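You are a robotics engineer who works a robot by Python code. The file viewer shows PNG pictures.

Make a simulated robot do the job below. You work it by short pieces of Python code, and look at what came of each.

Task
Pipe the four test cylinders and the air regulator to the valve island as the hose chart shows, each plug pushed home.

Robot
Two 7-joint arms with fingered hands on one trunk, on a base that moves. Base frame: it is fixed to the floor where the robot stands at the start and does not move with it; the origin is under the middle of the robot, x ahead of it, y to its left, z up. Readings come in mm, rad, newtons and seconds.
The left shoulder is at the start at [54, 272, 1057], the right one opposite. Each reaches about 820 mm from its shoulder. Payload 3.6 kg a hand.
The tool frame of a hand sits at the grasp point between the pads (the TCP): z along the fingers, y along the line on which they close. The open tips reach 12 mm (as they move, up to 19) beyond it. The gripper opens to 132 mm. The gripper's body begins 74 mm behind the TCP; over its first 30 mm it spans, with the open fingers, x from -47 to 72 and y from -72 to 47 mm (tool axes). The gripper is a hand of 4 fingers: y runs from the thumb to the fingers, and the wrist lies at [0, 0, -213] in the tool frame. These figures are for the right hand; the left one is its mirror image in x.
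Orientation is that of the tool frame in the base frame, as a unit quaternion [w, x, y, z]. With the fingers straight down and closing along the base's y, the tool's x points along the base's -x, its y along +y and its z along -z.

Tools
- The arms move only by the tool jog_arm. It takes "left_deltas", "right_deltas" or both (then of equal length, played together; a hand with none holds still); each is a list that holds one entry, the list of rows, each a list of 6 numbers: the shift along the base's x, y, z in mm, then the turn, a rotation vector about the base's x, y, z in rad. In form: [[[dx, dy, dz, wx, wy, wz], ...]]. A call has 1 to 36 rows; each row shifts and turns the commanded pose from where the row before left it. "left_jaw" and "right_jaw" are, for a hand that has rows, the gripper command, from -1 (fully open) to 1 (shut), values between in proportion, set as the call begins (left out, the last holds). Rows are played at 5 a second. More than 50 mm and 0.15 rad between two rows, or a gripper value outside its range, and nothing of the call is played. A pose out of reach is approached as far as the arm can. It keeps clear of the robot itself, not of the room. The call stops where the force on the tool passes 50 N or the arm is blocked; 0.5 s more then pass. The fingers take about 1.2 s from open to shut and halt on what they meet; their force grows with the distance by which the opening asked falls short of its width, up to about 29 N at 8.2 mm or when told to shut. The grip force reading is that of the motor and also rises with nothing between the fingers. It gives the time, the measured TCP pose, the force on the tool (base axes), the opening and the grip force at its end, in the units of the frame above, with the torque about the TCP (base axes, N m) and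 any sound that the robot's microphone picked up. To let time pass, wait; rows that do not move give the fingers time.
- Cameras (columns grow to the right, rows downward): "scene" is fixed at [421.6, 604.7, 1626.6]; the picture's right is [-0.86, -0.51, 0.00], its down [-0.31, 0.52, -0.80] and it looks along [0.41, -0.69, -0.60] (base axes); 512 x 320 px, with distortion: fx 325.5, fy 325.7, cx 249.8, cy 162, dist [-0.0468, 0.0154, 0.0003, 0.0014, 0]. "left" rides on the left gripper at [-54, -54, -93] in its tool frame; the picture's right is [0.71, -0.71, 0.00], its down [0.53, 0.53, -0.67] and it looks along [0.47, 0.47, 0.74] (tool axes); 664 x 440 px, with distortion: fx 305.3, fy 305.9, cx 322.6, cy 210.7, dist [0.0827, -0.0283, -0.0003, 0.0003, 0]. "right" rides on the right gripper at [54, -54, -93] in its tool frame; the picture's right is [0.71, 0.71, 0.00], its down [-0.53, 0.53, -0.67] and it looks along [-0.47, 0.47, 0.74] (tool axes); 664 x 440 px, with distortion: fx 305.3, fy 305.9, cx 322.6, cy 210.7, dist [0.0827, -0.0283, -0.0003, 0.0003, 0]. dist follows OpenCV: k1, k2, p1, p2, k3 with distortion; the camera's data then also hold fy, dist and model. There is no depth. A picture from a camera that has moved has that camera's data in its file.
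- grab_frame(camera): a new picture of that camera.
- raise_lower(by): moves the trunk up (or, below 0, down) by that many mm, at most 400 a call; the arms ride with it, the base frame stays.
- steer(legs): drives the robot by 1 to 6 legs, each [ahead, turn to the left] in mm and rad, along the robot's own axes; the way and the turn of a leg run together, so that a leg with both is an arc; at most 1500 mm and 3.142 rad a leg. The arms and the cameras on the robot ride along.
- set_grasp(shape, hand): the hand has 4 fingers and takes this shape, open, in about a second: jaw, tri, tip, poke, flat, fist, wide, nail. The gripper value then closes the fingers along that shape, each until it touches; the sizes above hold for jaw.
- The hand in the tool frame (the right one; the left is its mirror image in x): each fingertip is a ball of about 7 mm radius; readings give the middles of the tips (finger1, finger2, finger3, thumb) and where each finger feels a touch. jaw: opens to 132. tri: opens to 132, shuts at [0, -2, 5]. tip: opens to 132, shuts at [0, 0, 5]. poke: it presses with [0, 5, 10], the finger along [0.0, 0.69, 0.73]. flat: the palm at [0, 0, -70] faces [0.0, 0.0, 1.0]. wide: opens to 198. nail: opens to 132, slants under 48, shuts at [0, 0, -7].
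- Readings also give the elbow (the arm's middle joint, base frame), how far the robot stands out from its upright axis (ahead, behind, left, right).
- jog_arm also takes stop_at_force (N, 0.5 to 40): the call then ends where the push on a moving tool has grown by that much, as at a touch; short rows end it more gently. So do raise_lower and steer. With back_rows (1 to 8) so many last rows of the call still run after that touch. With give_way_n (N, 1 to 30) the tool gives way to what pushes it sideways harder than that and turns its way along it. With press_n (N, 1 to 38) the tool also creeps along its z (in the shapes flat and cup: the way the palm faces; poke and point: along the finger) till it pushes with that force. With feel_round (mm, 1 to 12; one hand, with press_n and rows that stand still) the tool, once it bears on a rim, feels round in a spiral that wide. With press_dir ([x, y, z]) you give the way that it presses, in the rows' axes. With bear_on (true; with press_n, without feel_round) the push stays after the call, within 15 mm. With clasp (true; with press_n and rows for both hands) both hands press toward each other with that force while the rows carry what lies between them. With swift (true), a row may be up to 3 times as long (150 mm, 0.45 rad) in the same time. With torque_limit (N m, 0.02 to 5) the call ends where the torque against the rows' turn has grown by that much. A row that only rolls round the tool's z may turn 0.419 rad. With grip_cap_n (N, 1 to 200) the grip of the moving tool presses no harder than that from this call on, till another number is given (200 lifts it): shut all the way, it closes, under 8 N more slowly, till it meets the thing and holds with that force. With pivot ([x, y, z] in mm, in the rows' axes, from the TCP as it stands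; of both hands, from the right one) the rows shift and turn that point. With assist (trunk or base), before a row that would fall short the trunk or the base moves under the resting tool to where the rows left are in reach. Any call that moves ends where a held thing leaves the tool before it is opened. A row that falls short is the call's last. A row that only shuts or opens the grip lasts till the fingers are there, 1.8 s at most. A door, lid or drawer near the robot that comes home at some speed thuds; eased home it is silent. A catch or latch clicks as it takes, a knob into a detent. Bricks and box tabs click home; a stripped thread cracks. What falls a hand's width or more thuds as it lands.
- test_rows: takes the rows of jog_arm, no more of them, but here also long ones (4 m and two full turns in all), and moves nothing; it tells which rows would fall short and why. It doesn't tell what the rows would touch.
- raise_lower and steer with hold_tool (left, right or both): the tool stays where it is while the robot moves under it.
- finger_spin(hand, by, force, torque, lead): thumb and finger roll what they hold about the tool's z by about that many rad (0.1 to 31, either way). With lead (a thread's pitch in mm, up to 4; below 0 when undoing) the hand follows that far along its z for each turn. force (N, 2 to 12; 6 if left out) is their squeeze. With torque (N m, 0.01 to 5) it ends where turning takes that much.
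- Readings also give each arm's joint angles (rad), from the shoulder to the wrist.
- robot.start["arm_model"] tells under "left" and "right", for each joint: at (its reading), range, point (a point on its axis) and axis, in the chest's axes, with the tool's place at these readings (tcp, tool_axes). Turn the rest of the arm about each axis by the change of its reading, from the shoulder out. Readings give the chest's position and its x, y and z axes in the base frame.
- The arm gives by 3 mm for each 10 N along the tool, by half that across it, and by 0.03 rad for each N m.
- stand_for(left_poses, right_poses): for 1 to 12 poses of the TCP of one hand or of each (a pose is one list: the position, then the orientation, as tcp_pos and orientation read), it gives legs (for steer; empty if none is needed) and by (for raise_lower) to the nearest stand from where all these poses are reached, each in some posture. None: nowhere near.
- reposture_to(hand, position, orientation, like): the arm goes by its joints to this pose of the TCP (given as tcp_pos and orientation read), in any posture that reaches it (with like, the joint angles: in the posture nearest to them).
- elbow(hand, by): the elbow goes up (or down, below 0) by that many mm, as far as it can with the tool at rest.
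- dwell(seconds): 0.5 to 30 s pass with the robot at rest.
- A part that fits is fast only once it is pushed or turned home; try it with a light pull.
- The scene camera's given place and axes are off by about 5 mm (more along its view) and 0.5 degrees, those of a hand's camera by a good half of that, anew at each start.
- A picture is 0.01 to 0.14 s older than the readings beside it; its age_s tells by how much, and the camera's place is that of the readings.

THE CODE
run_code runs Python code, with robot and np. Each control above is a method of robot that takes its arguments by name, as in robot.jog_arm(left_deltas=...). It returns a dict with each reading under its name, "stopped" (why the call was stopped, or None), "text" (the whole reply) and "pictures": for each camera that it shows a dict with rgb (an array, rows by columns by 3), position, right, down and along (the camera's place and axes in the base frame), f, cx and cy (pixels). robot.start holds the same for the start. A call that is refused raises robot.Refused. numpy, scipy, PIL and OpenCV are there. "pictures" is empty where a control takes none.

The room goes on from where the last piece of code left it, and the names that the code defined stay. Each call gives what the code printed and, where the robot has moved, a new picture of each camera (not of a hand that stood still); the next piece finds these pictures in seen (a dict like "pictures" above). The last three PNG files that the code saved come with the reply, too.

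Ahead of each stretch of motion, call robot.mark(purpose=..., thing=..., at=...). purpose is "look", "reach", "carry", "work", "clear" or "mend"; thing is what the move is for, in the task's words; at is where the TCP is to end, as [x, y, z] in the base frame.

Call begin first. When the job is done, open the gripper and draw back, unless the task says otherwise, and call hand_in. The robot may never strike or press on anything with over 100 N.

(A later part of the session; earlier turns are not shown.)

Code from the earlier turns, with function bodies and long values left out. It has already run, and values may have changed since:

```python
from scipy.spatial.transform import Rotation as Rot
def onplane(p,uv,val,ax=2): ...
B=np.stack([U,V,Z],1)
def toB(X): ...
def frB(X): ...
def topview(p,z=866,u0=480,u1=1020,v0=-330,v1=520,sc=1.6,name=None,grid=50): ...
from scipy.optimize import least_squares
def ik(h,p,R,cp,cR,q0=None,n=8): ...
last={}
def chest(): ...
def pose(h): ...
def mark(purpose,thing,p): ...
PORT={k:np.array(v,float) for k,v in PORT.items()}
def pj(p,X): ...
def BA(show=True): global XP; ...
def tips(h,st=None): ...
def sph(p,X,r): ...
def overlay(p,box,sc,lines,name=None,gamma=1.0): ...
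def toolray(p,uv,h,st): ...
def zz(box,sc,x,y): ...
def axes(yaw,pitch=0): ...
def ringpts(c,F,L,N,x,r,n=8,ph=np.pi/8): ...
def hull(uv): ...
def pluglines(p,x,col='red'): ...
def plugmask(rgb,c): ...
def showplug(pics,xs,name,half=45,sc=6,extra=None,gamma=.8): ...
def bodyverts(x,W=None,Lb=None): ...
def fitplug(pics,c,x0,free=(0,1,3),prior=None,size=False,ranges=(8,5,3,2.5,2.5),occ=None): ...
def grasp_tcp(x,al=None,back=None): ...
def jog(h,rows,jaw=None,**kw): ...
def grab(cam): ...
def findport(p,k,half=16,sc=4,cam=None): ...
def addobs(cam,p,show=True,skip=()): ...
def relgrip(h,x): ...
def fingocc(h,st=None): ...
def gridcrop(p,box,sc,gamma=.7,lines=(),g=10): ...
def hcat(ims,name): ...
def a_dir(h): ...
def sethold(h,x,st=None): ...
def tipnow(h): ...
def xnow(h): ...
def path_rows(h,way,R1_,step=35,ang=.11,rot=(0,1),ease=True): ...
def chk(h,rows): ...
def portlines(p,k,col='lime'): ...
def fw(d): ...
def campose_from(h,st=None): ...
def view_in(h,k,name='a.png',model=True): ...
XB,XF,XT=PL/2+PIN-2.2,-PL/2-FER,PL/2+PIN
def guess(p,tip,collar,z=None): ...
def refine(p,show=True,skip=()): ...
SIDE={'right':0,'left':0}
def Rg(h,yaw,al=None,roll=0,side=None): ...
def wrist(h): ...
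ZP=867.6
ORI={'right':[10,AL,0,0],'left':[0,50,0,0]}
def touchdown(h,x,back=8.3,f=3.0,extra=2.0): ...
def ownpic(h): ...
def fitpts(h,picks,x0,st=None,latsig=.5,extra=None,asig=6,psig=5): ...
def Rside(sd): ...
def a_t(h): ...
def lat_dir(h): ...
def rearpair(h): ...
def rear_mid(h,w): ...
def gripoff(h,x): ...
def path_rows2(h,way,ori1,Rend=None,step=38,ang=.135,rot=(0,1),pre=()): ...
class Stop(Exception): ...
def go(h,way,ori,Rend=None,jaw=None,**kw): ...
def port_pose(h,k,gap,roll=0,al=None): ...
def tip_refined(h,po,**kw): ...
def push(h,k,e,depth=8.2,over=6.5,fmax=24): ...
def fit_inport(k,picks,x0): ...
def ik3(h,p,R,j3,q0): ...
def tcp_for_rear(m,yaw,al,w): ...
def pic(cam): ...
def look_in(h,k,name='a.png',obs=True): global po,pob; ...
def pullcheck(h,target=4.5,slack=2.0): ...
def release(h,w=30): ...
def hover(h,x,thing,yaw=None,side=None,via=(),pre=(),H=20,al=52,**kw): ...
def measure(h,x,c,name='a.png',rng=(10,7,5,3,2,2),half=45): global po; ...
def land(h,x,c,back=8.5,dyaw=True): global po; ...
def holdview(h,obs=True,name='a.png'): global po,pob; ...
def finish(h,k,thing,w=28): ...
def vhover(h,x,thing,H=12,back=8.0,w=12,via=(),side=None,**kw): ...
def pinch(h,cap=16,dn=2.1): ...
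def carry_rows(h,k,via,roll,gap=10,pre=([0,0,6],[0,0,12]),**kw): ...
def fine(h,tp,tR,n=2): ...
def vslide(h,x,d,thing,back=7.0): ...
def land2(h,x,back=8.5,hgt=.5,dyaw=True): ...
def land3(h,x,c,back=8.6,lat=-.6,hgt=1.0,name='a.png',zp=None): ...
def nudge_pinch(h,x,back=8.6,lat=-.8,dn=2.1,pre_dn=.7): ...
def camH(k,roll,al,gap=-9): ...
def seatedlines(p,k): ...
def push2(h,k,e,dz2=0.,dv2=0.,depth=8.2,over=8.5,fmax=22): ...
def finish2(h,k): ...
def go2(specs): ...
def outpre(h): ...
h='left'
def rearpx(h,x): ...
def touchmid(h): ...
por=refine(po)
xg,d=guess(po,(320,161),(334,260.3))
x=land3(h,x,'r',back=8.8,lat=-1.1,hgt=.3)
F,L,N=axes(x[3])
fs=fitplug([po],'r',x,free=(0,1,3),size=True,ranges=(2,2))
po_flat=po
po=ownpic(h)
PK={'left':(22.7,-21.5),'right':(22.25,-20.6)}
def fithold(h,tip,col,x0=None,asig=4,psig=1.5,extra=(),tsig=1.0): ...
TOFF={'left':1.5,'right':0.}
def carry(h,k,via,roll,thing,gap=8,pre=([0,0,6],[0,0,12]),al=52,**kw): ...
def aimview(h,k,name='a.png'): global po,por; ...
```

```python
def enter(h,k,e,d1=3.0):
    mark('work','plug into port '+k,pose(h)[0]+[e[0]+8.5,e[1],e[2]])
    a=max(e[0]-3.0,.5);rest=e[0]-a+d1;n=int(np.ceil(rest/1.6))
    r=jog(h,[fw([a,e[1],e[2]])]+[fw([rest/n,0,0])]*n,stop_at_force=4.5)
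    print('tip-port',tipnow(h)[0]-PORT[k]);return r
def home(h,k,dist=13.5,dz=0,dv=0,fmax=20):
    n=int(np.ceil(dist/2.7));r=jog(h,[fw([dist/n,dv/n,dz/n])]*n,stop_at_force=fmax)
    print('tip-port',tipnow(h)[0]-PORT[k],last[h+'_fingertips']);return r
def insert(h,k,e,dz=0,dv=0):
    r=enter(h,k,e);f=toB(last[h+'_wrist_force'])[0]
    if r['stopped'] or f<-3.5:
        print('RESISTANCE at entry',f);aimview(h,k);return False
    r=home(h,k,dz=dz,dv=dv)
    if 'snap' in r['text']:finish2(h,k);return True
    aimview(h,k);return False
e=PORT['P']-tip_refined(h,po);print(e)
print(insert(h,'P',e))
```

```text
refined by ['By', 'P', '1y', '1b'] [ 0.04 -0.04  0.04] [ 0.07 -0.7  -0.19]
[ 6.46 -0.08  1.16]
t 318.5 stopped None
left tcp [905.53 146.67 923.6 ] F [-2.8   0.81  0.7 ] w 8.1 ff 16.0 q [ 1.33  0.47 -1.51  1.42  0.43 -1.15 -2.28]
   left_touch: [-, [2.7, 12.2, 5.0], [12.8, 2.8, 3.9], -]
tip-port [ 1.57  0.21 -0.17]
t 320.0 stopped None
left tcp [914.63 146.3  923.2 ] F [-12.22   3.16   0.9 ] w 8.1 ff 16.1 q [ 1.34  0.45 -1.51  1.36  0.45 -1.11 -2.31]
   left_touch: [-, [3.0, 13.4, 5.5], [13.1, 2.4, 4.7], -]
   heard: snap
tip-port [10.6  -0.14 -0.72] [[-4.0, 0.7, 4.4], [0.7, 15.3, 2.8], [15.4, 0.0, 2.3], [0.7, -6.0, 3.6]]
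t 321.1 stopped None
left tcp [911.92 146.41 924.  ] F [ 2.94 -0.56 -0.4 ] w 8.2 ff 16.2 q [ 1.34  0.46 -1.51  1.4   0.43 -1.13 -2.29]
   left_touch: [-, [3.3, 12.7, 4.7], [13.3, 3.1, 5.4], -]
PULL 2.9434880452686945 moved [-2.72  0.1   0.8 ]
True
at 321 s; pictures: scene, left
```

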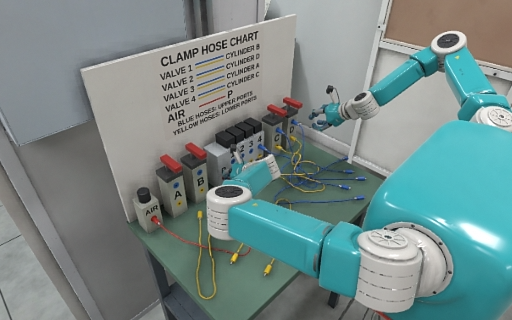

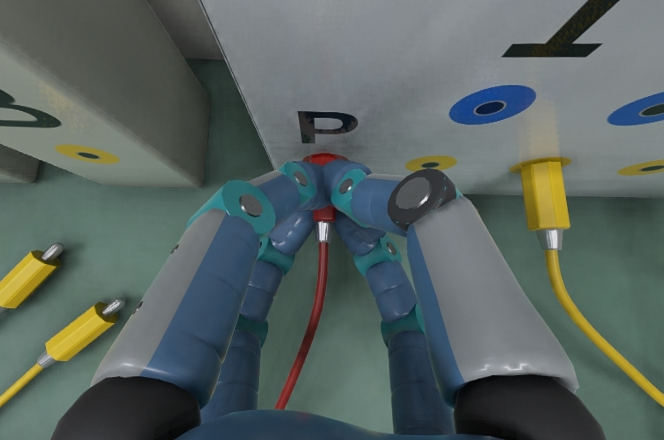

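```python
po=ownpic(h);por=refine(po)
xb=fitplug([por],'y',guess(por,(124,301),(37,368))[0],ranges=(5,3,2,2));print(xb)
xa=fitplug([por],'y',[882,296,ZP,-37,0],ranges=(8,5,3,2,2));print(xa)
showplug([por],[xb[0],xa[0]],'a.png',half=36)
ps=pic('scene');topview(ps,z=866,u0=530,u1=950,v0=-350,v1=490,sc=1.8,name='b.png')
```

```text
refined by ['By', '1b'] [ 0.02  0.04 -0.17] [-0.42 -1.37  1.44]
(array([858.16, 263.45, 867.6 , -48.31,   0.  ]), 106, 0.42)
(array([882.52, 296.26, 867.6 , -37.21,   0.  ]), 84, 0.13)
at 324 s; pictures: a.png, b.png
```

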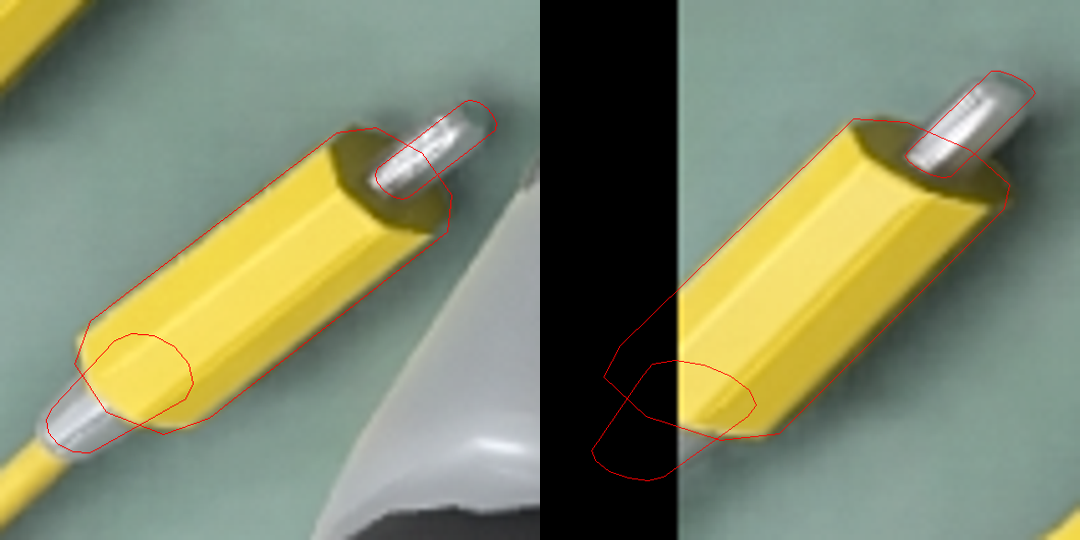

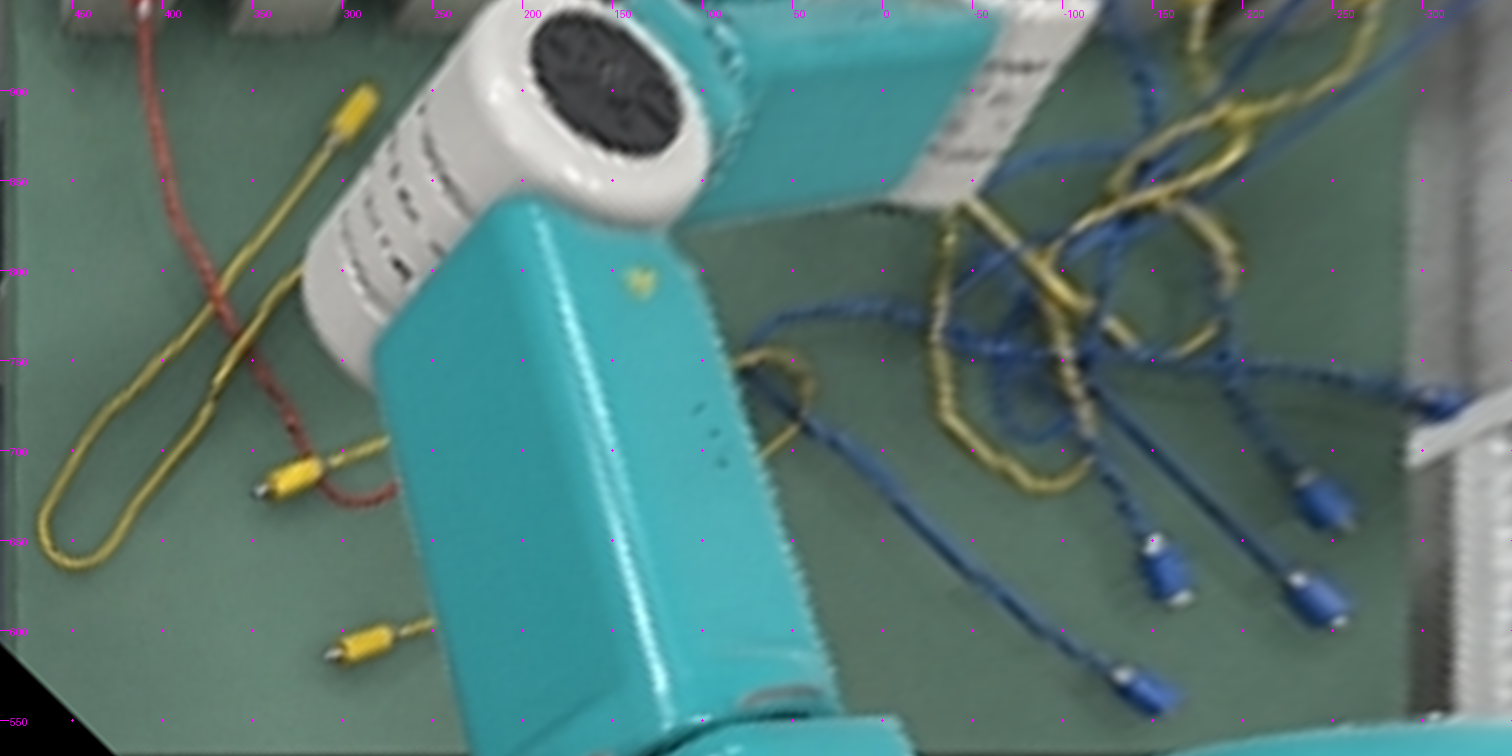

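```python
xa=xa[0] if isinstance(xa,tuple) else xa;xb=xb[0] if isinstance(xb,tuple) else xb
def trows(h,rows):
    t=robot.test_rows(**{h+'_deltas':[[list(map(float,r)) for r in rows]]})['text'];return t.split('\n')[0][:330]
def simq(h,rows,q0=None):
    p,R=pose(h);p=frB(p);R=B@R;q=np.array(last[h+'_joint angles']) if q0 is None else q0;out=[]
    for r in rows:
        p=p+r[:3];R=Rot.from_rotvec(r[3:]).as_matrix()@R
    return p,R
for nm,xx in(('a',xa),('b',xb)):
    g=grasp_tcp(xx,al=52,back=8.3)
    for side in(90,0):
        rows=path_rows2(h,[[862,190,960],g+[0,0,45],g],[xx[3],52,0,side],pre=outpre(h))
        q,e,el=ik(h,frB(g),B@Rg(h,xx[3],52,0,side),*chest(),q0=np.array(last[h+'_joint angles']),n=1)
        print(nm,side,len(rows),trows(h,rows),q,round(e,2),toB(el))
```

```text
a 90 13 every row is in reach [ 1.24  0.37 -1.4   0.92 -1.47  0.36 -1.09] 0.01 [ 497.5   515.24 1108.37]
a 0 15 every row is in reach [ 1.16  0.34 -1.22  0.92  1.49 -0.45 -2.66] 0.01 [ 489.87  513.64 1087.73]
b 90 12 every row is in reach [ 1.22  0.35 -1.35  0.93 -1.24  0.45 -1.46] 0.02 [ 495.91  512.53 1101.55]
b 0 15 every row is in reach [ 1.08  0.29 -1.02  0.93  1.54 -0.62 -2.98] 0.02 [ 482.09  504.11 1065.02]
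at 328 s; pictures: scene
```

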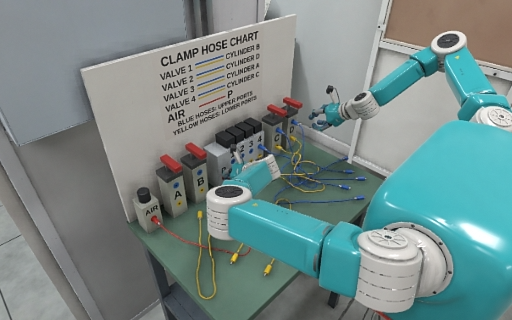

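```python
x=xa.copy()
hover(h,x,'yellow hose plug (for cylinder A)',pre=outpre(h),via=[[862,190,960],[874,285,935]],H=24)
x=measure(h,x,'y',half=45,rng=(6,4,3,2,2))
```

```text
11 rows
t 331.1 stopped None
left tcp [878.24 298.25 906.4 ] F [-0.17 -0.15 -0.2 ] w 30.2 ff 0.0 q [ 1.38  1.04 -1.83  1.59  0.45 -0.12 -2.67]
err [-1.05 -0.46 -0.26] [0.19 0.26 0.23]
plug (array([883.41, 295.4 , 867.6 , -35.94,   0.  ]), 72, 0.47) offset [-10.31  -0.64  25.11] hand yaw -37.20936736410729
at 331 s; pictures: scene, left, a.png
```

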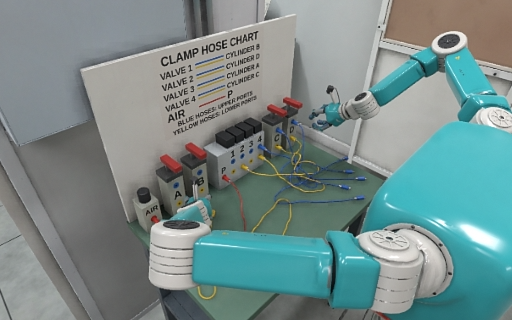

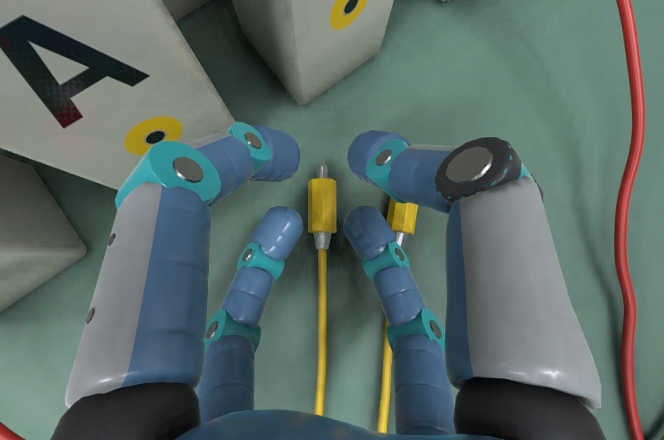

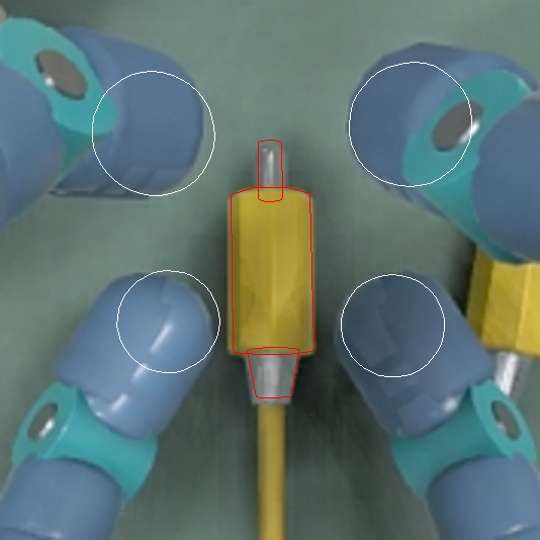

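```python
x=land3(h,x,'y',back=9.0,lat=-1.1,hgt=.3);relgrip(h,x);rearpx(h,x)
```

```text
t 332.2 stopped None
left tcp [881.12 298.71 883.  ] F [-0.21 -0.78  0.3 ] w 30.2 ff 0.1 q [ 1.3   1.   -1.79  1.53  0.41 -0.11 -2.67]
plug (array([883.96, 296.52, 867.6 , -38.54,   0.  ]), 51, 0.36) offset [-8.06 -0.2   1.72] hand yaw -37.20936736410729
height 0.05144766213788898
tips rel plug (along,left,up)
 [[  9.1   14.86  24.14]
 [ -9.42  14.9    0.01]
 [ -9.21 -15.93   0.72]
 [ 10.96 -14.65  24.41]]
pinch point px [323.7  220.31]
at 332 s; pictures: scene, left, a.png, b.png
```

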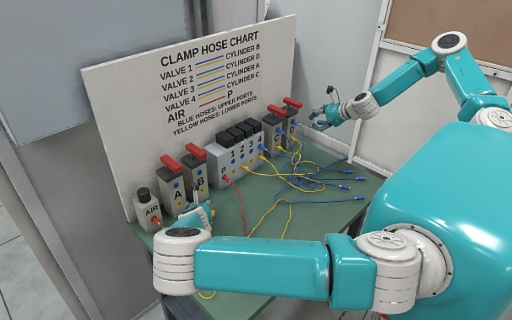

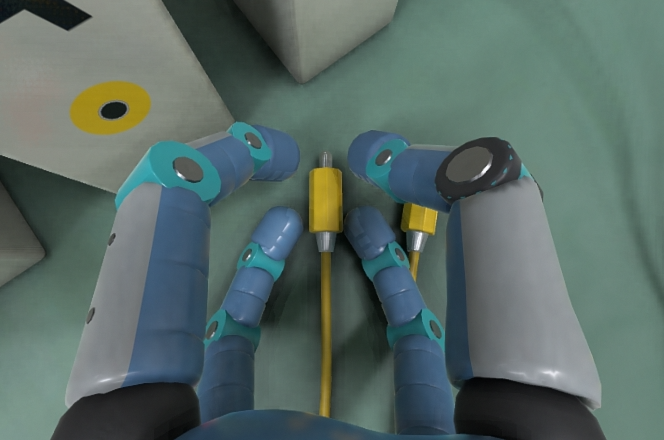

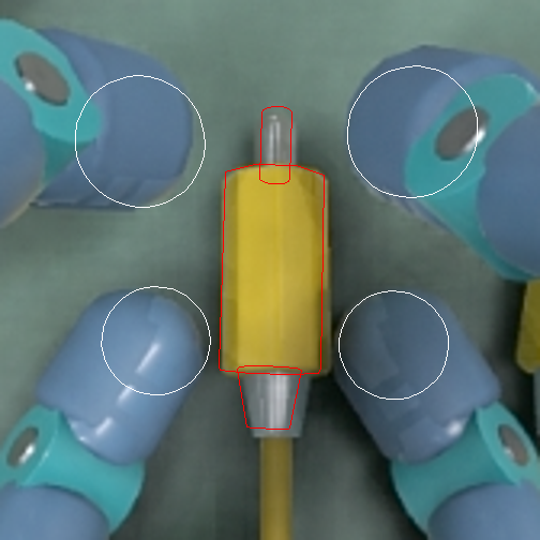

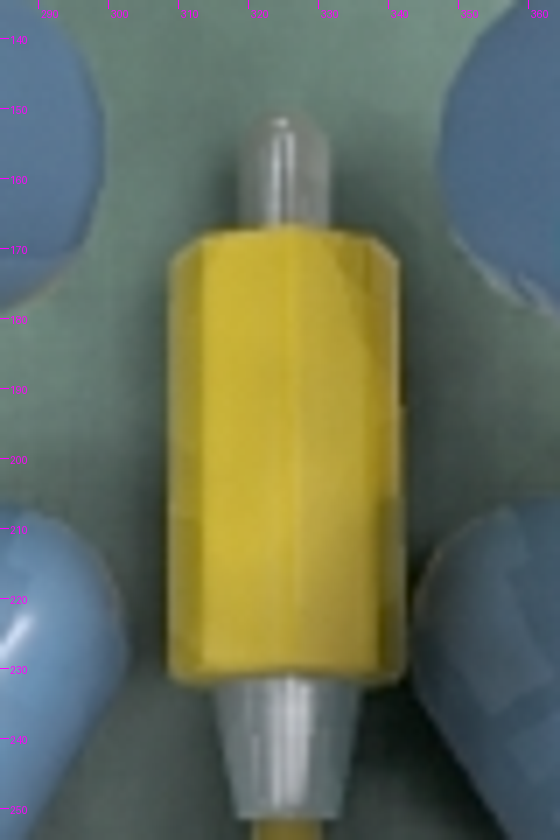

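```python
def pinchview(h,x,dn=2.8):
    global po,po_flat
    po_flat=po;p0=pose(h)[0]
    pinch(h,dn=dn);po=ownpic(h)
    hcat([gridcrop(po_flat,(300,132,350,258),8,gamma=.8,g=5),gridcrop(po,(300,132,350,258),8,gamma=.8,g=5)],'a.png')
pinchview(h,x)
```

```text
t 335.2 stopped None
left tcp [880.44 300.08 879.1 ] F [-0.59  0.26  0.2 ] w 6.0 ff 15.9 q [ 1.29  1.   -1.78  1.53  0.41 -0.11 -2.67]
   left_touch: [-, [4.2, 12.3, 7.5], [12.3, 3.2, 7.4], -]
[[-7.0, 0.5, 4.3], [0.2, 13.5, 4.1], [15.4, 0.0, 3.7], [-0.6, -2.1, 2.9]]
at 335 s; pictures: scene, left, a.png
```

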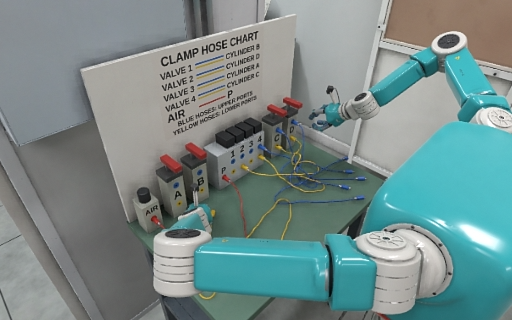

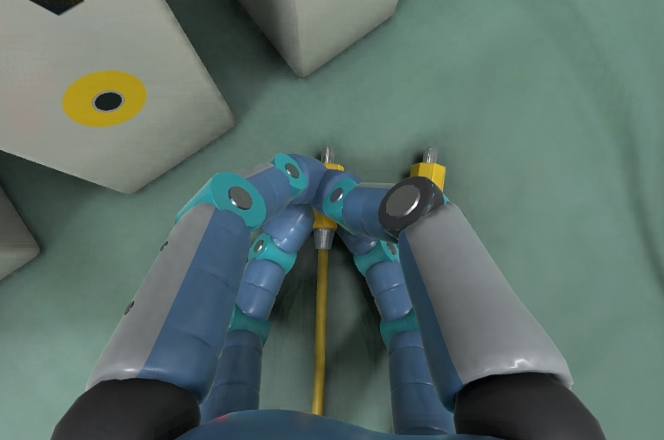

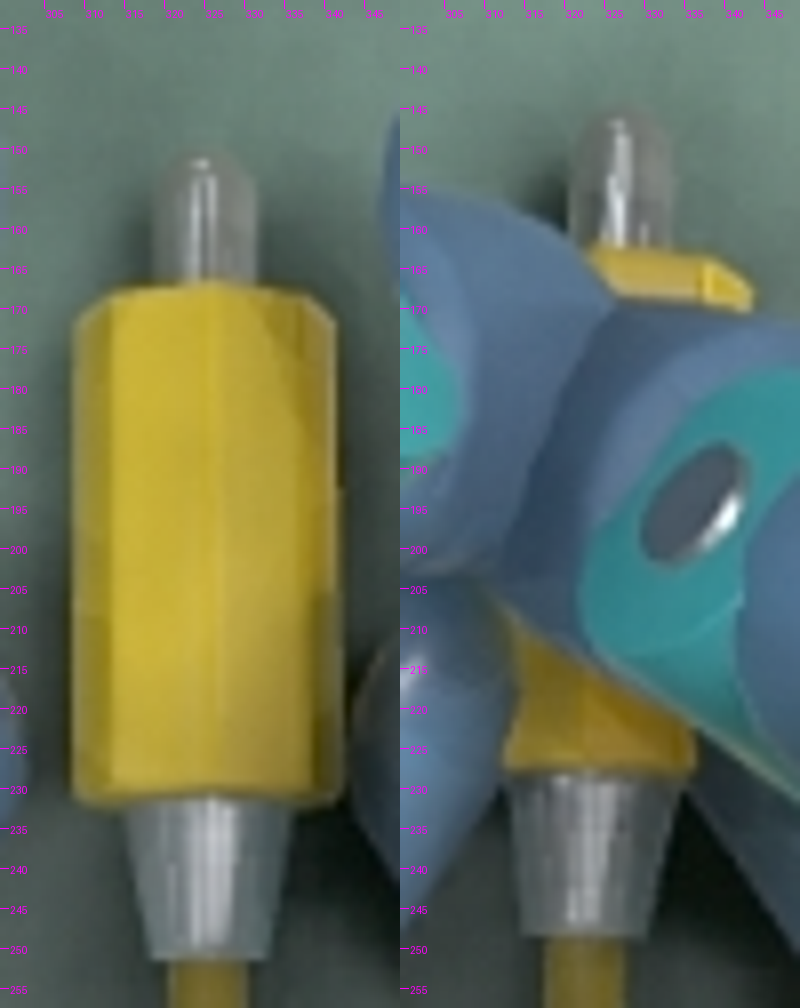

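```python
p,R=pose(h);print(p)
TOFF['left']=0.
xh=fithold(h,(327.4,144.2),(322.4,248.4),x0=[884,297.5,867.3,-39,0],asig=2.5,psig=1.0,tsig=2.5)
carry(h,'Ay',[],-22,'yellow hose plug to cylinder A lower port',gap=7,pre=([0,0,6],[-3,3,12]),rot=(0,.85))
aimview(h,'Ay')
```

```text
[880.44 300.08 879.1 ]
fit [884.03 297.04 866.95 -39.71  -0.36] res [-0.06 -0.09 -0.01  0.14] touch rel [-5.87 -0.38 -1.38]
held tip [-4.11 -5.94 28.73] axis [-0.4  -0.47  0.79]
t 337.7 stopped None
left tcp [899.44 338.35 922.6 ] F [-0.07 -0.12 -0.5 ] w 6.0 ff 15.9 q [ 1.15  1.06 -1.47  1.68  0.38 -0.59 -2.08]
   left_touch: [-, [4.0, 12.5, 8.3], [13.2, 3.2, 7.0], -]
err [ 0.1  -0.01  0.85]
refined by ['Ay', 'By', '1y'] [-0.05 -0.04  0.18] [0.51 0.01 0.59]
cam shift [ 0.12 -0.69 -0.34]
expected tip px [327.37 144.15] collar px [322.39 248.47] [[-7.0, 0.5, 4.3], [0.2, 13.5, 4.1], [15.4, 0.0, 3.7], [-0.6, -2.1, 2.9]]
at 338 s; pictures: scene, left, a.png
```

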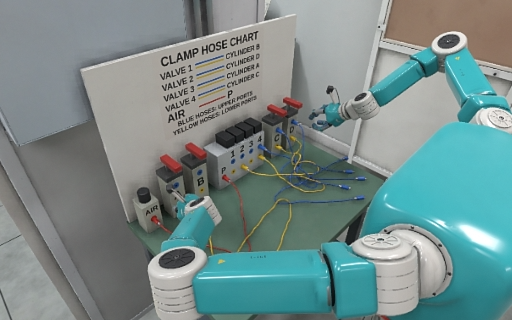

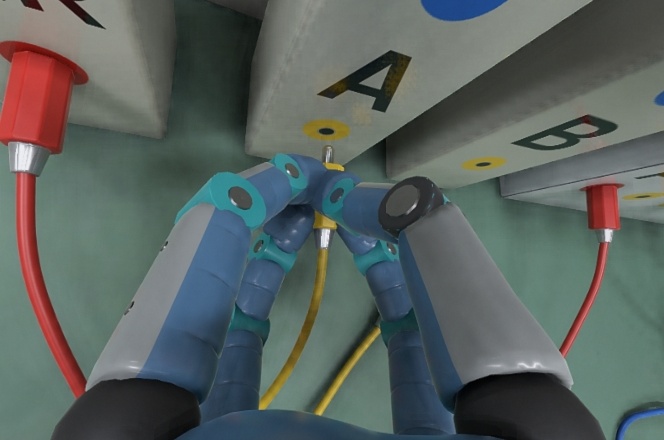

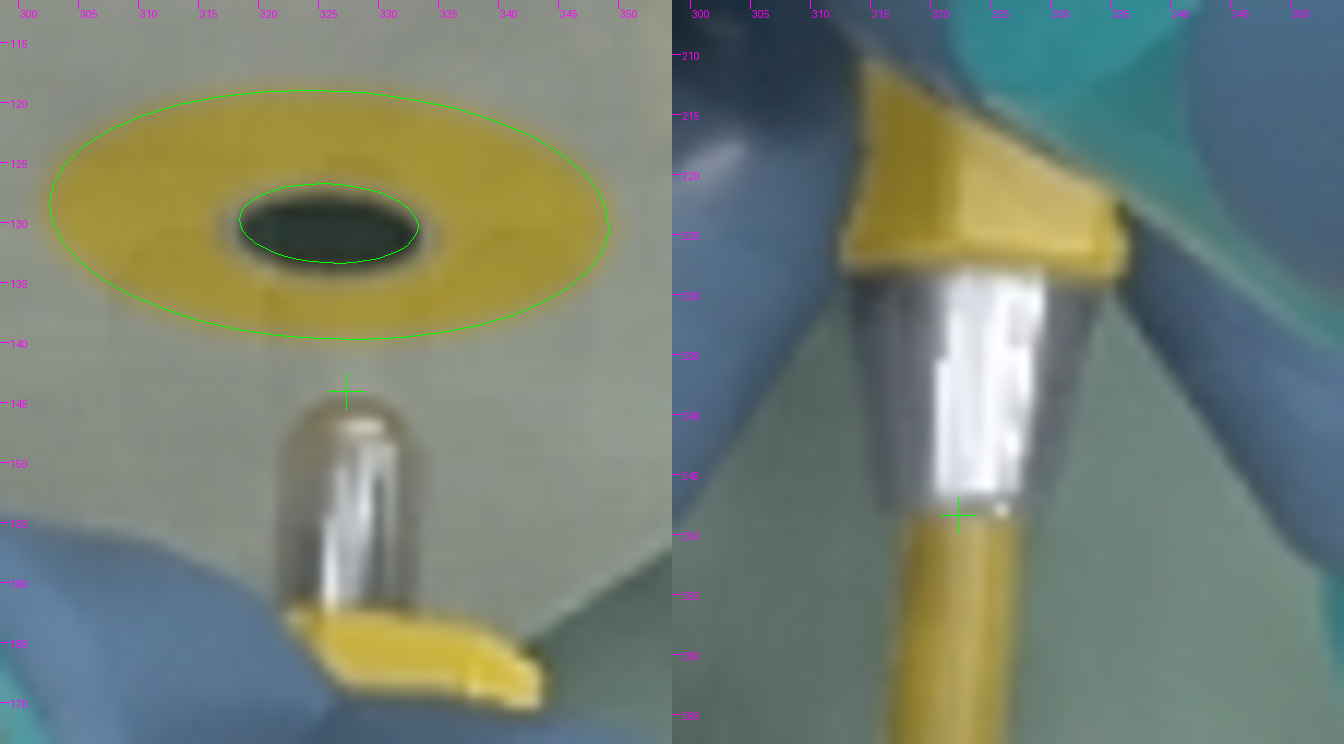

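```python
def insert(h,k,e,dz=0,dv=0):
    r=enter(h,k,e,d1=2.6);f=toB(last[h+'_wrist_force'])[0]
    if r['stopped'] or f<-4.2:
        print('RESISTANCE at entry',f);aimview(h,k);return False
    r=home(h,k,dist=14,dz=dz,dv=dv)
    if 'snap' in r['text']:finish2(h,k);return True
    aimview(h,k);return False
e=PORT['Ay']-tip_refined(h,po)+[0,.25,-.1];print(e)
print(insert(h,'Ay',e))
```

```text
refined by ['Ay', 'By', '1y'] [-0.05 -0.04  0.18] [0.51 0.01 0.59]
[ 6.84  0.96 -0.73]
t 339.0 stopped None
left tcp [907.61 338.77 922.3 ] F [-2.96 -0.17 -0.6 ] w 5.9 ff 15.7 q [ 1.16  1.04 -1.48  1.63  0.4  -0.56 -2.1 ]
   left_touch: [-, [4.6, 11.3, 8.8], [13.1, 3.6, 7.4], -]
tip-port [1.33 0.48 0.69]
t 340.6 stopped None
left tcp [917.81 339.31 921.8 ] F [-11.66   1.04   1.4 ] w 6.2 ff 16.1 q [ 1.19  1.02 -1.5   1.58  0.44 -0.53 -2.12]
   left_touch: [-, [4.7, 11.9, 7.6], [13.0, 2.6, 6.4], -]
   heard: snap
tip-port [11.45  0.83  0.06] [[-7.0, 0.5, 4.3], [0.2, 13.5, 4.1], [15.4, 0.0, 3.7], [-0.4, -1.1, 3.8]]
t 341.6 stopped None
left tcp [915.2  339.03 922.1 ] F [ 4.77 -0.8  -2.1 ] w 6.1 ff 15.8 q [ 1.18  1.03 -1.48  1.61  0.41 -0.55 -2.11]
   left_touch: [-, [4.8, 12.6, 7.7], [13.2, 3.1, 6.5], -]
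PULL 4.7663203353232415 moved [-2.62 -0.28  0.3 ]
True
at 342 s; pictures: scene, left
```

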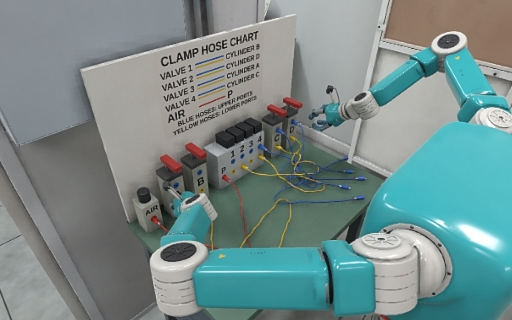

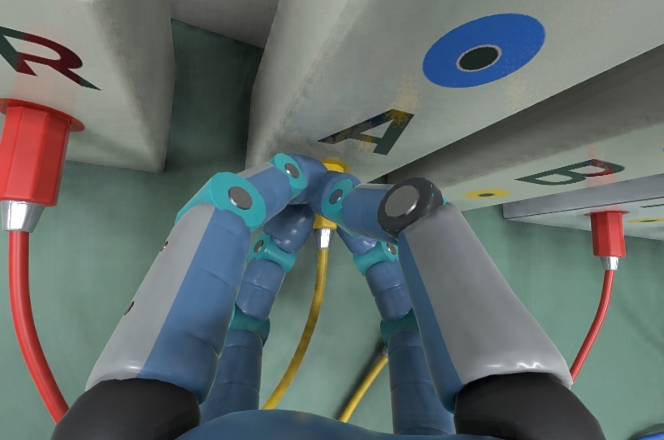

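```python
po=ownpic(h);print('collar',toB(onplane(po,(384,353),ZP)),'cord',toB(onplane(po,(350,410),864)))
c=toB(onplane(po,(384,353),ZP));d=c-toB(onplane(po,(356,397),865));yaw=np.degrees(np.arctan2(d[1],d[0]));print(yaw)
x=np.r_[c+20.5*axes(yaw)[0],yaw,0];print(x,xb)
hover(h,x,'other yellow hose plug (for valve 3)',pre=outpre(h),via=[[868,312,950]],H=30)
x=measure(h,x,'y',half=45,rng=(10,7,4,3,2,2))
```

```text
collar [846.47 277.26 867.6 ] cord [819.2  295.94 864.  ]
-36.68917359945592
[862.91 265.01 867.6  -36.69   0.  ] [858.16 263.45 867.6  -48.31   0.  ]
12 rows
t 345.5 stopped None
left tcp [856.84 268.24 911.7 ] F [-0.24  0.14  0.4 ] w 30.2 ff 0.1 q [ 1.37  1.04 -1.78  1.71  0.38 -0.27 -2.59]
err [-2.82  0.81 -0.96] [0.29 0.11 0.3 ]
plug (array([859.76, 262.76, 867.6 , -42.62,   0.  ]), 71, 0.48) offset [-10.27   1.62  30.4 ] hand yaw -36.68917359945592
at 346 s; pictures: scene, left, a.png
```

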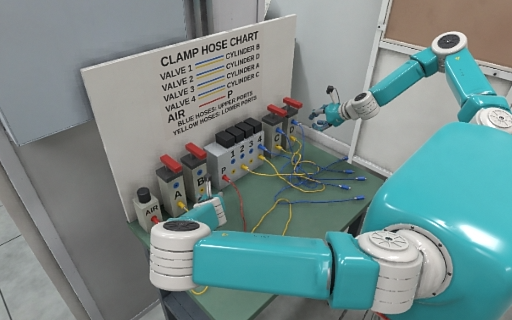

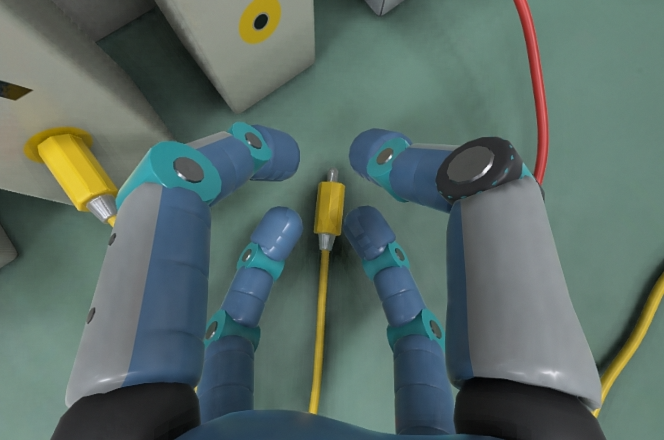

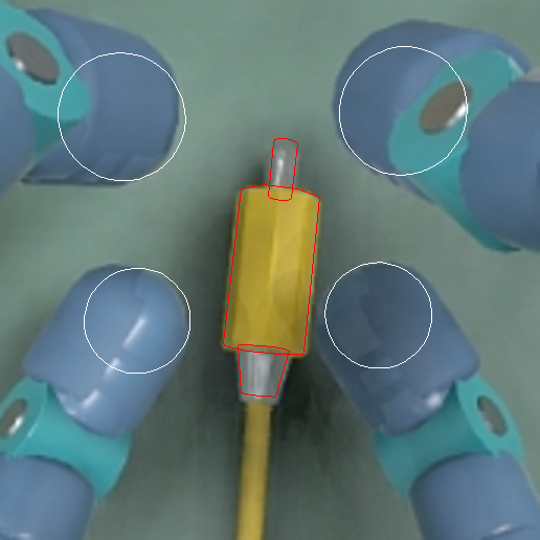

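```python
x=land3(h,x,'y',back=9.2,lat=-1.1,hgt=.3);relgrip(h,x);rearpx(h,x)
```

```text
t 346.8 stopped None
left tcp [857.87 265.93 884.9 ] F [-0.09 -0.44  0.4 ] w 30.2 ff 0.1 q [ 1.33  0.99 -1.81  1.6   0.33 -0.11 -2.63]
plug (array([861.47, 262.54, 867.6 , -44.61,   0.  ]), 66, 0.4) offset [-9.38 -0.25  3.6 ] hand yaw -42.91399555701798
height 1.934259909452976
tips rel plug (along,left,up)
 [[  7.96  15.45  26.14]
 [-11.68  15.54   1.91]
 [-10.05 -16.46   2.32]
 [  9.51 -15.77  26.33]]
pinch point px [323.65 217.87]
at 347 s; pictures: scene, left, a.png, b.png
```

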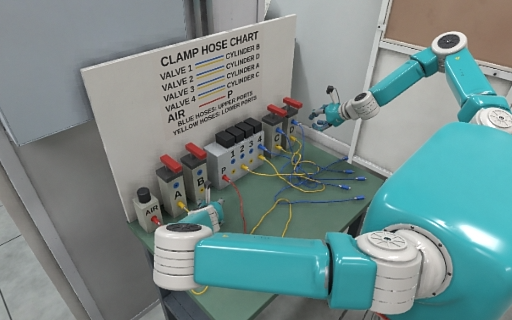

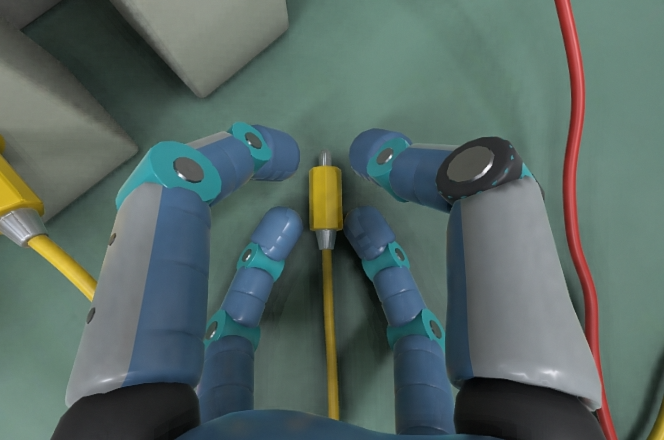

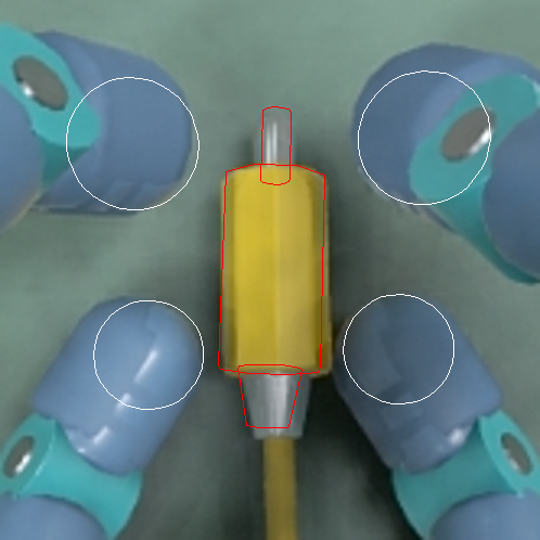

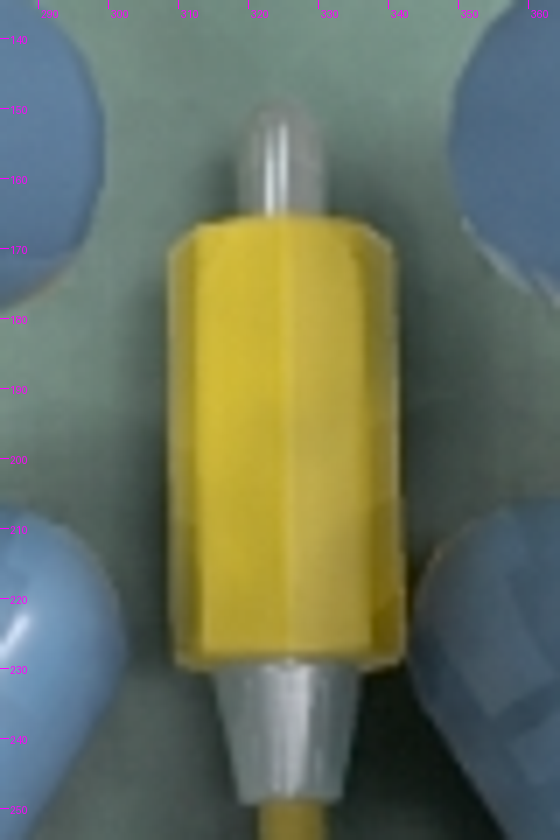

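```python
F,L,N=axes(x[3]);jog(h,[fw([0,0,-1.7]+.2*L)]);pinchview(h,x)
```

```text
t 347.6 stopped None
left tcp [857.3  264.95 883.4 ] F [-0.96  0.88  0.6 ] w 30.1 ff 0.0 q [ 1.32  0.99 -1.81  1.59  0.33 -0.11 -2.63]
t 350.6 stopped None
left tcp [857.42 266.43 880.1 ] F [-0.41 -0.42  0.1 ] w 8.4 ff 16.0 q [ 1.32  0.99 -1.8   1.59  0.32 -0.11 -2.63]
   left_touch: [-, [2.5, 12.8, 5.0], [12.0, 2.3, 5.4], -]
[[-6.8, 0.9, 4.2], [-0.1, 14.8, 3.6], [13.9, -0.3, 4.0], [0.5, -2.8, 2.5]]
at 351 s; pictures: scene, left, a.png
```

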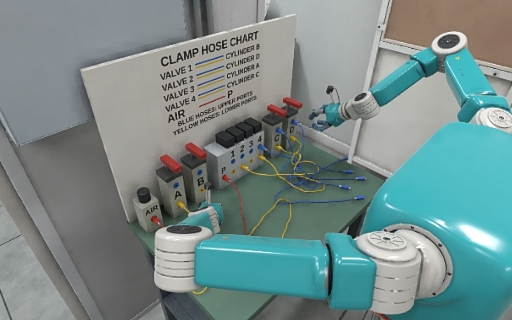

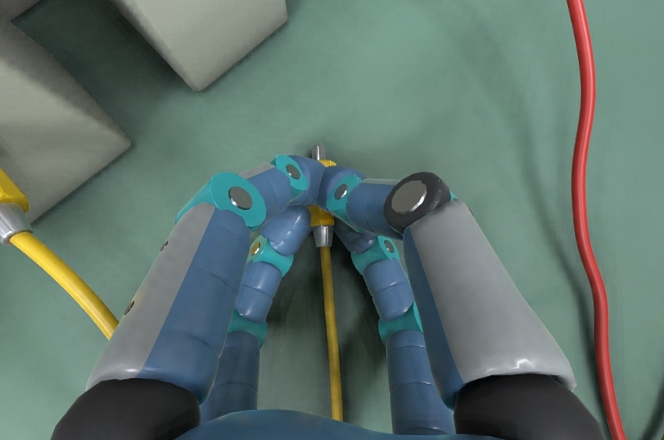

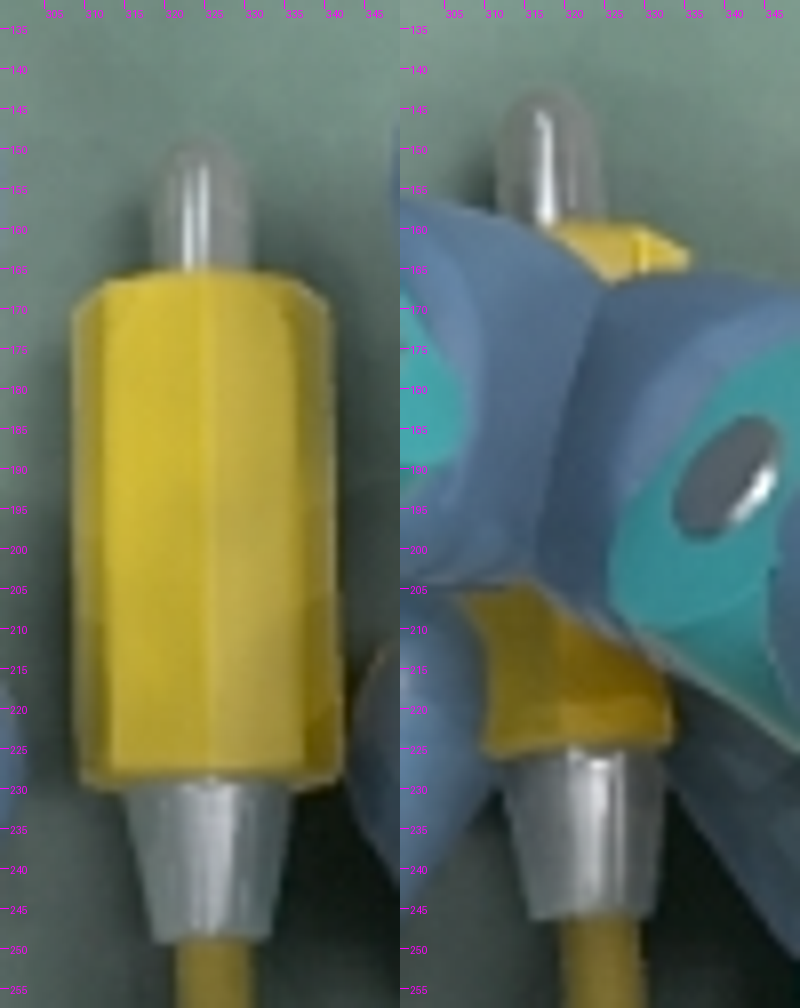

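```python
xh=fithold(h,(317.6,142),(323.6,246),x0=[861.5,263.5,867.8,-40,0],asig=2.5,psig=1.0,tsig=2.5)
carry(h,'3y',[[848,225,935],[845,120,960],[855,35,945]],-13,'yellow hose plug to valve 3 lower port',gap=7,pre=([0,0,6],[0,0,12]),rot=(0,.8))
aimview(h,'3y')
```

```text
fit [862.61 263.67 867.97 -39.65  -0.13] res [0.1  0.01 0.08 0.13] touch rel [-8.14 -0.82  0.67]
held tip [-7.43 -3.47 29.44] axis [-0.48 -0.39  0.79]
t 353.7 stopped None
left tcp [897.89  16.33 924.3 ] F [-0.03  0.51 -0.1 ] w 6.8 ff 10.9 q [ 1.43  0.21 -1.56  1.18  0.48 -0.95 -2.11]
   left_touch: [-, [2.9, 12.6, 6.4], [11.9, 4.4, 7.2], -]
err [-0.86  0.13  1.71]
refined by ['1y', '2b', '3y', '3b'] [-0.08  0.01  0.06] [ 0.52 -1.97  1.53]
cam shift [ 2.18 -0.89 -0.99]
expected tip px [317.65 142.  ] collar px [323.64 246.07] [[-7.5, -0.3, 5.4], [-0.1, 14.8, 3.6], [13.9, -0.3, 4.0], [0.5, -2.8, 2.5]]
at 354 s; pictures: scene, left, a.png
```

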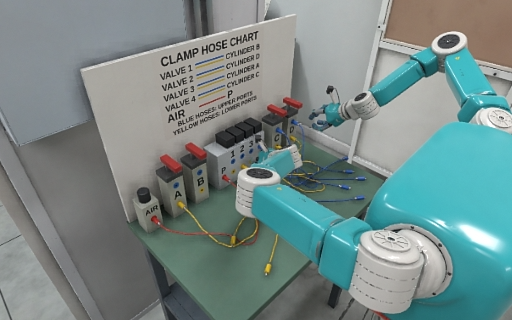

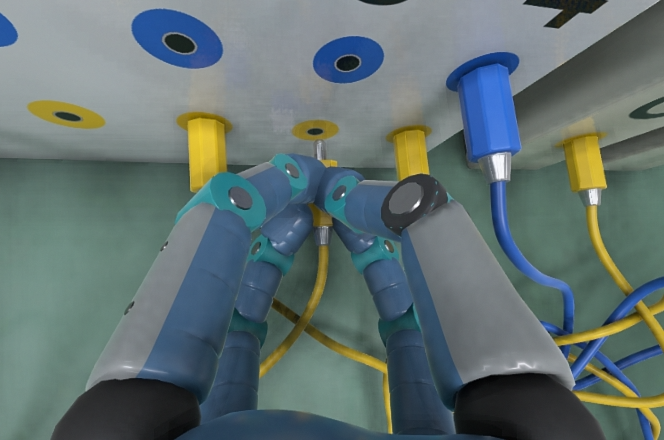

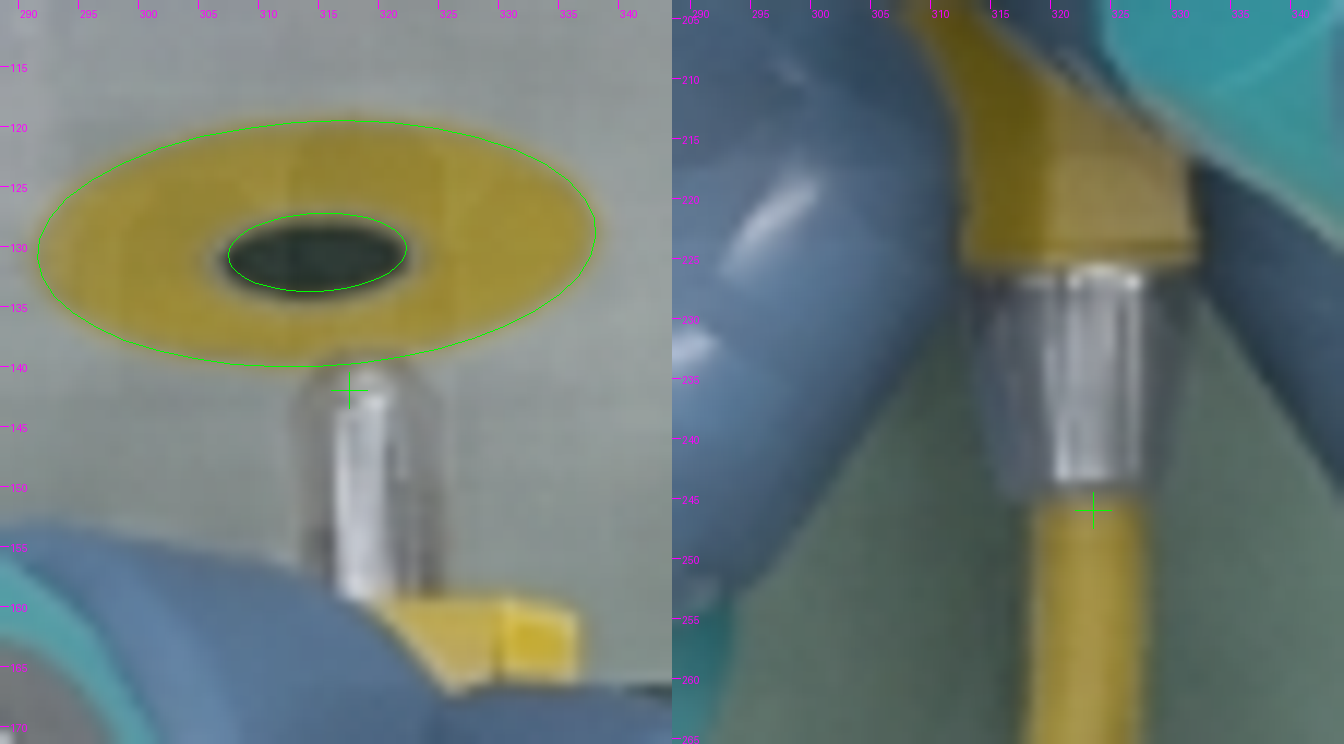

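```python
def calib_flat(p,x,tip,front,rear,col):
    F,L,N=axes(x[3]);o=[]
    for px,up in((tip,0),(front,6.5),(rear,6.5),(col,0)):o.append(float((toB(onplane(p,px,ZP+up))-x[:3])@F))
    return o
xfl=fitplug([po_flat],'y',x,ranges=(2,2))[0]
CF=calib_flat(po_flat,xfl,(324.5,148.7),(324.7,165.3),(325.5,228.7),(326,249.2));print(CF)
def fithold4(h,tip,fy,ry,col,x0=None,cf=None,asig=8,psig=2.0,tsig=1.5):
    cf=cf or CF;x0=xnow(h) if x0 is None else np.array(x0,float);p,R=pose(h);Pt=p+R@touchmid(h)
    def f(x):
        F,L,N=axes(x[3],x[4]);up=R@a_t(h);up=up-F*(up@F);up/=np.linalg.norm(up);P=lambda a,u=0:pj(po,frB(x[:3]+a*F+u*up))
        r=list((P(cf[0])-tip)/.5)+list((P(cf[3])-col)/.5)
        if fy:r.append((P(cf[1],6.5)[1]-fy)/.4)
        if ry:r.append((P(cf[2],6.5)[1]-ry)/.5)
        r.append(((Pt-x[:3])@up)/tsig)
        return np.r_[r,(x[3:]-x0[3:])/asig,(x[:3]-x0[:3])/psig]
    r=least_squares(f,x0);xh=r.x;F,L,N=axes(xh[3],xh[4])
    print('from',x0,'fit',xh,'res',r.fun[:7],'touch rel',(Pt-xh[:3])@np.stack([F,L,N],1));print('tip change',xh[:3]+XT*F-tipnow(h)[0])
    return xh
xh=fithold4(h,(318.8,138.6),159.3,225.5,(323,245))
```

```text
[22.436034112606325, 12.678596010549589, -13.848771165374222, -21.71668081485276]
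from [903.69  14.73 912.24   0.19   0.05] fit [904.41  14.49 911.86   1.04   7.8 ] res [-0.01  0.59  0.01 -0.27 -0.92  0.88  0.4 ] touch rel [-8.04 -0.14  0.63]
tip change [0.51 0.08 2.63]
at 354 s; pictures: none, as the robot has not moved
```

```python
sethold(h,xh)
def realign(h,k,gap=5.0,frac=1.0):
    bias=tip_refined(h,po,show=False)-tipnow(h)[0];t,F=tipnow(h);p,R=pose(h)
    ax=np.cross(F,[1,0,0]);ang=np.arccos(np.clip(F[0],-1,1))*frac;Rd=Rot.from_rotvec(ax/np.linalg.norm(ax)*ang)
    tp=PORT[k]-[gap,0,0]-bias-Rd.as_matrix()@(t-p);w=Rd.as_rotvec();mark('carry','plug to port '+k,tp)
    jog(h,[np.r_[frB((tp-p)/2),frB(w/2)]]*2+[np.zeros(6)])
realign(h,'3y',gap=5.5,frac=.65)
aimview(h,'3y');print(xnow(h));e=PORT['3y']-tip_refined(h,po);print(e)
```

```text
held tip [-8.75 -5.48 28.28] axis [-0.54 -0.48  0.7 ]
t 354.5 stopped None
left tcp [900.92  16.61 922.  ] F [ 0.39 -0.31  0.5 ] w 7.2 ff 11.3 q [ 1.44  0.21 -1.54  1.14  0.63 -0.92 -2.22]
   left_touch: [-, [2.9, 13.3, 6.0], [11.9, 4.3, 7.8], -]
refined by ['1y', '2b', '3y', '3b'] [-0.03 -0.13  0.07] [-0.1 -0.5  0.1]
cam shift [ 0.51  0.06 -0.07]
expected tip px [318.77 138.26] collar px [322.98 244.34] [[-7.5, -0.3, 5.4], [-0.1, 14.8, 3.6], [13.9, -0.3, 4.0], [0.5, -2.8, 2.5]]
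[906.32  14.72 909.05   0.22   2.84]
refined by ['1y', '2b', '3y', '3b'] [-0.03 -0.13  0.07] [-0.1 -0.5  0.1]
[ 4.8  -0.49  0.53]
at 355 s; pictures: scene, left, a.png
```

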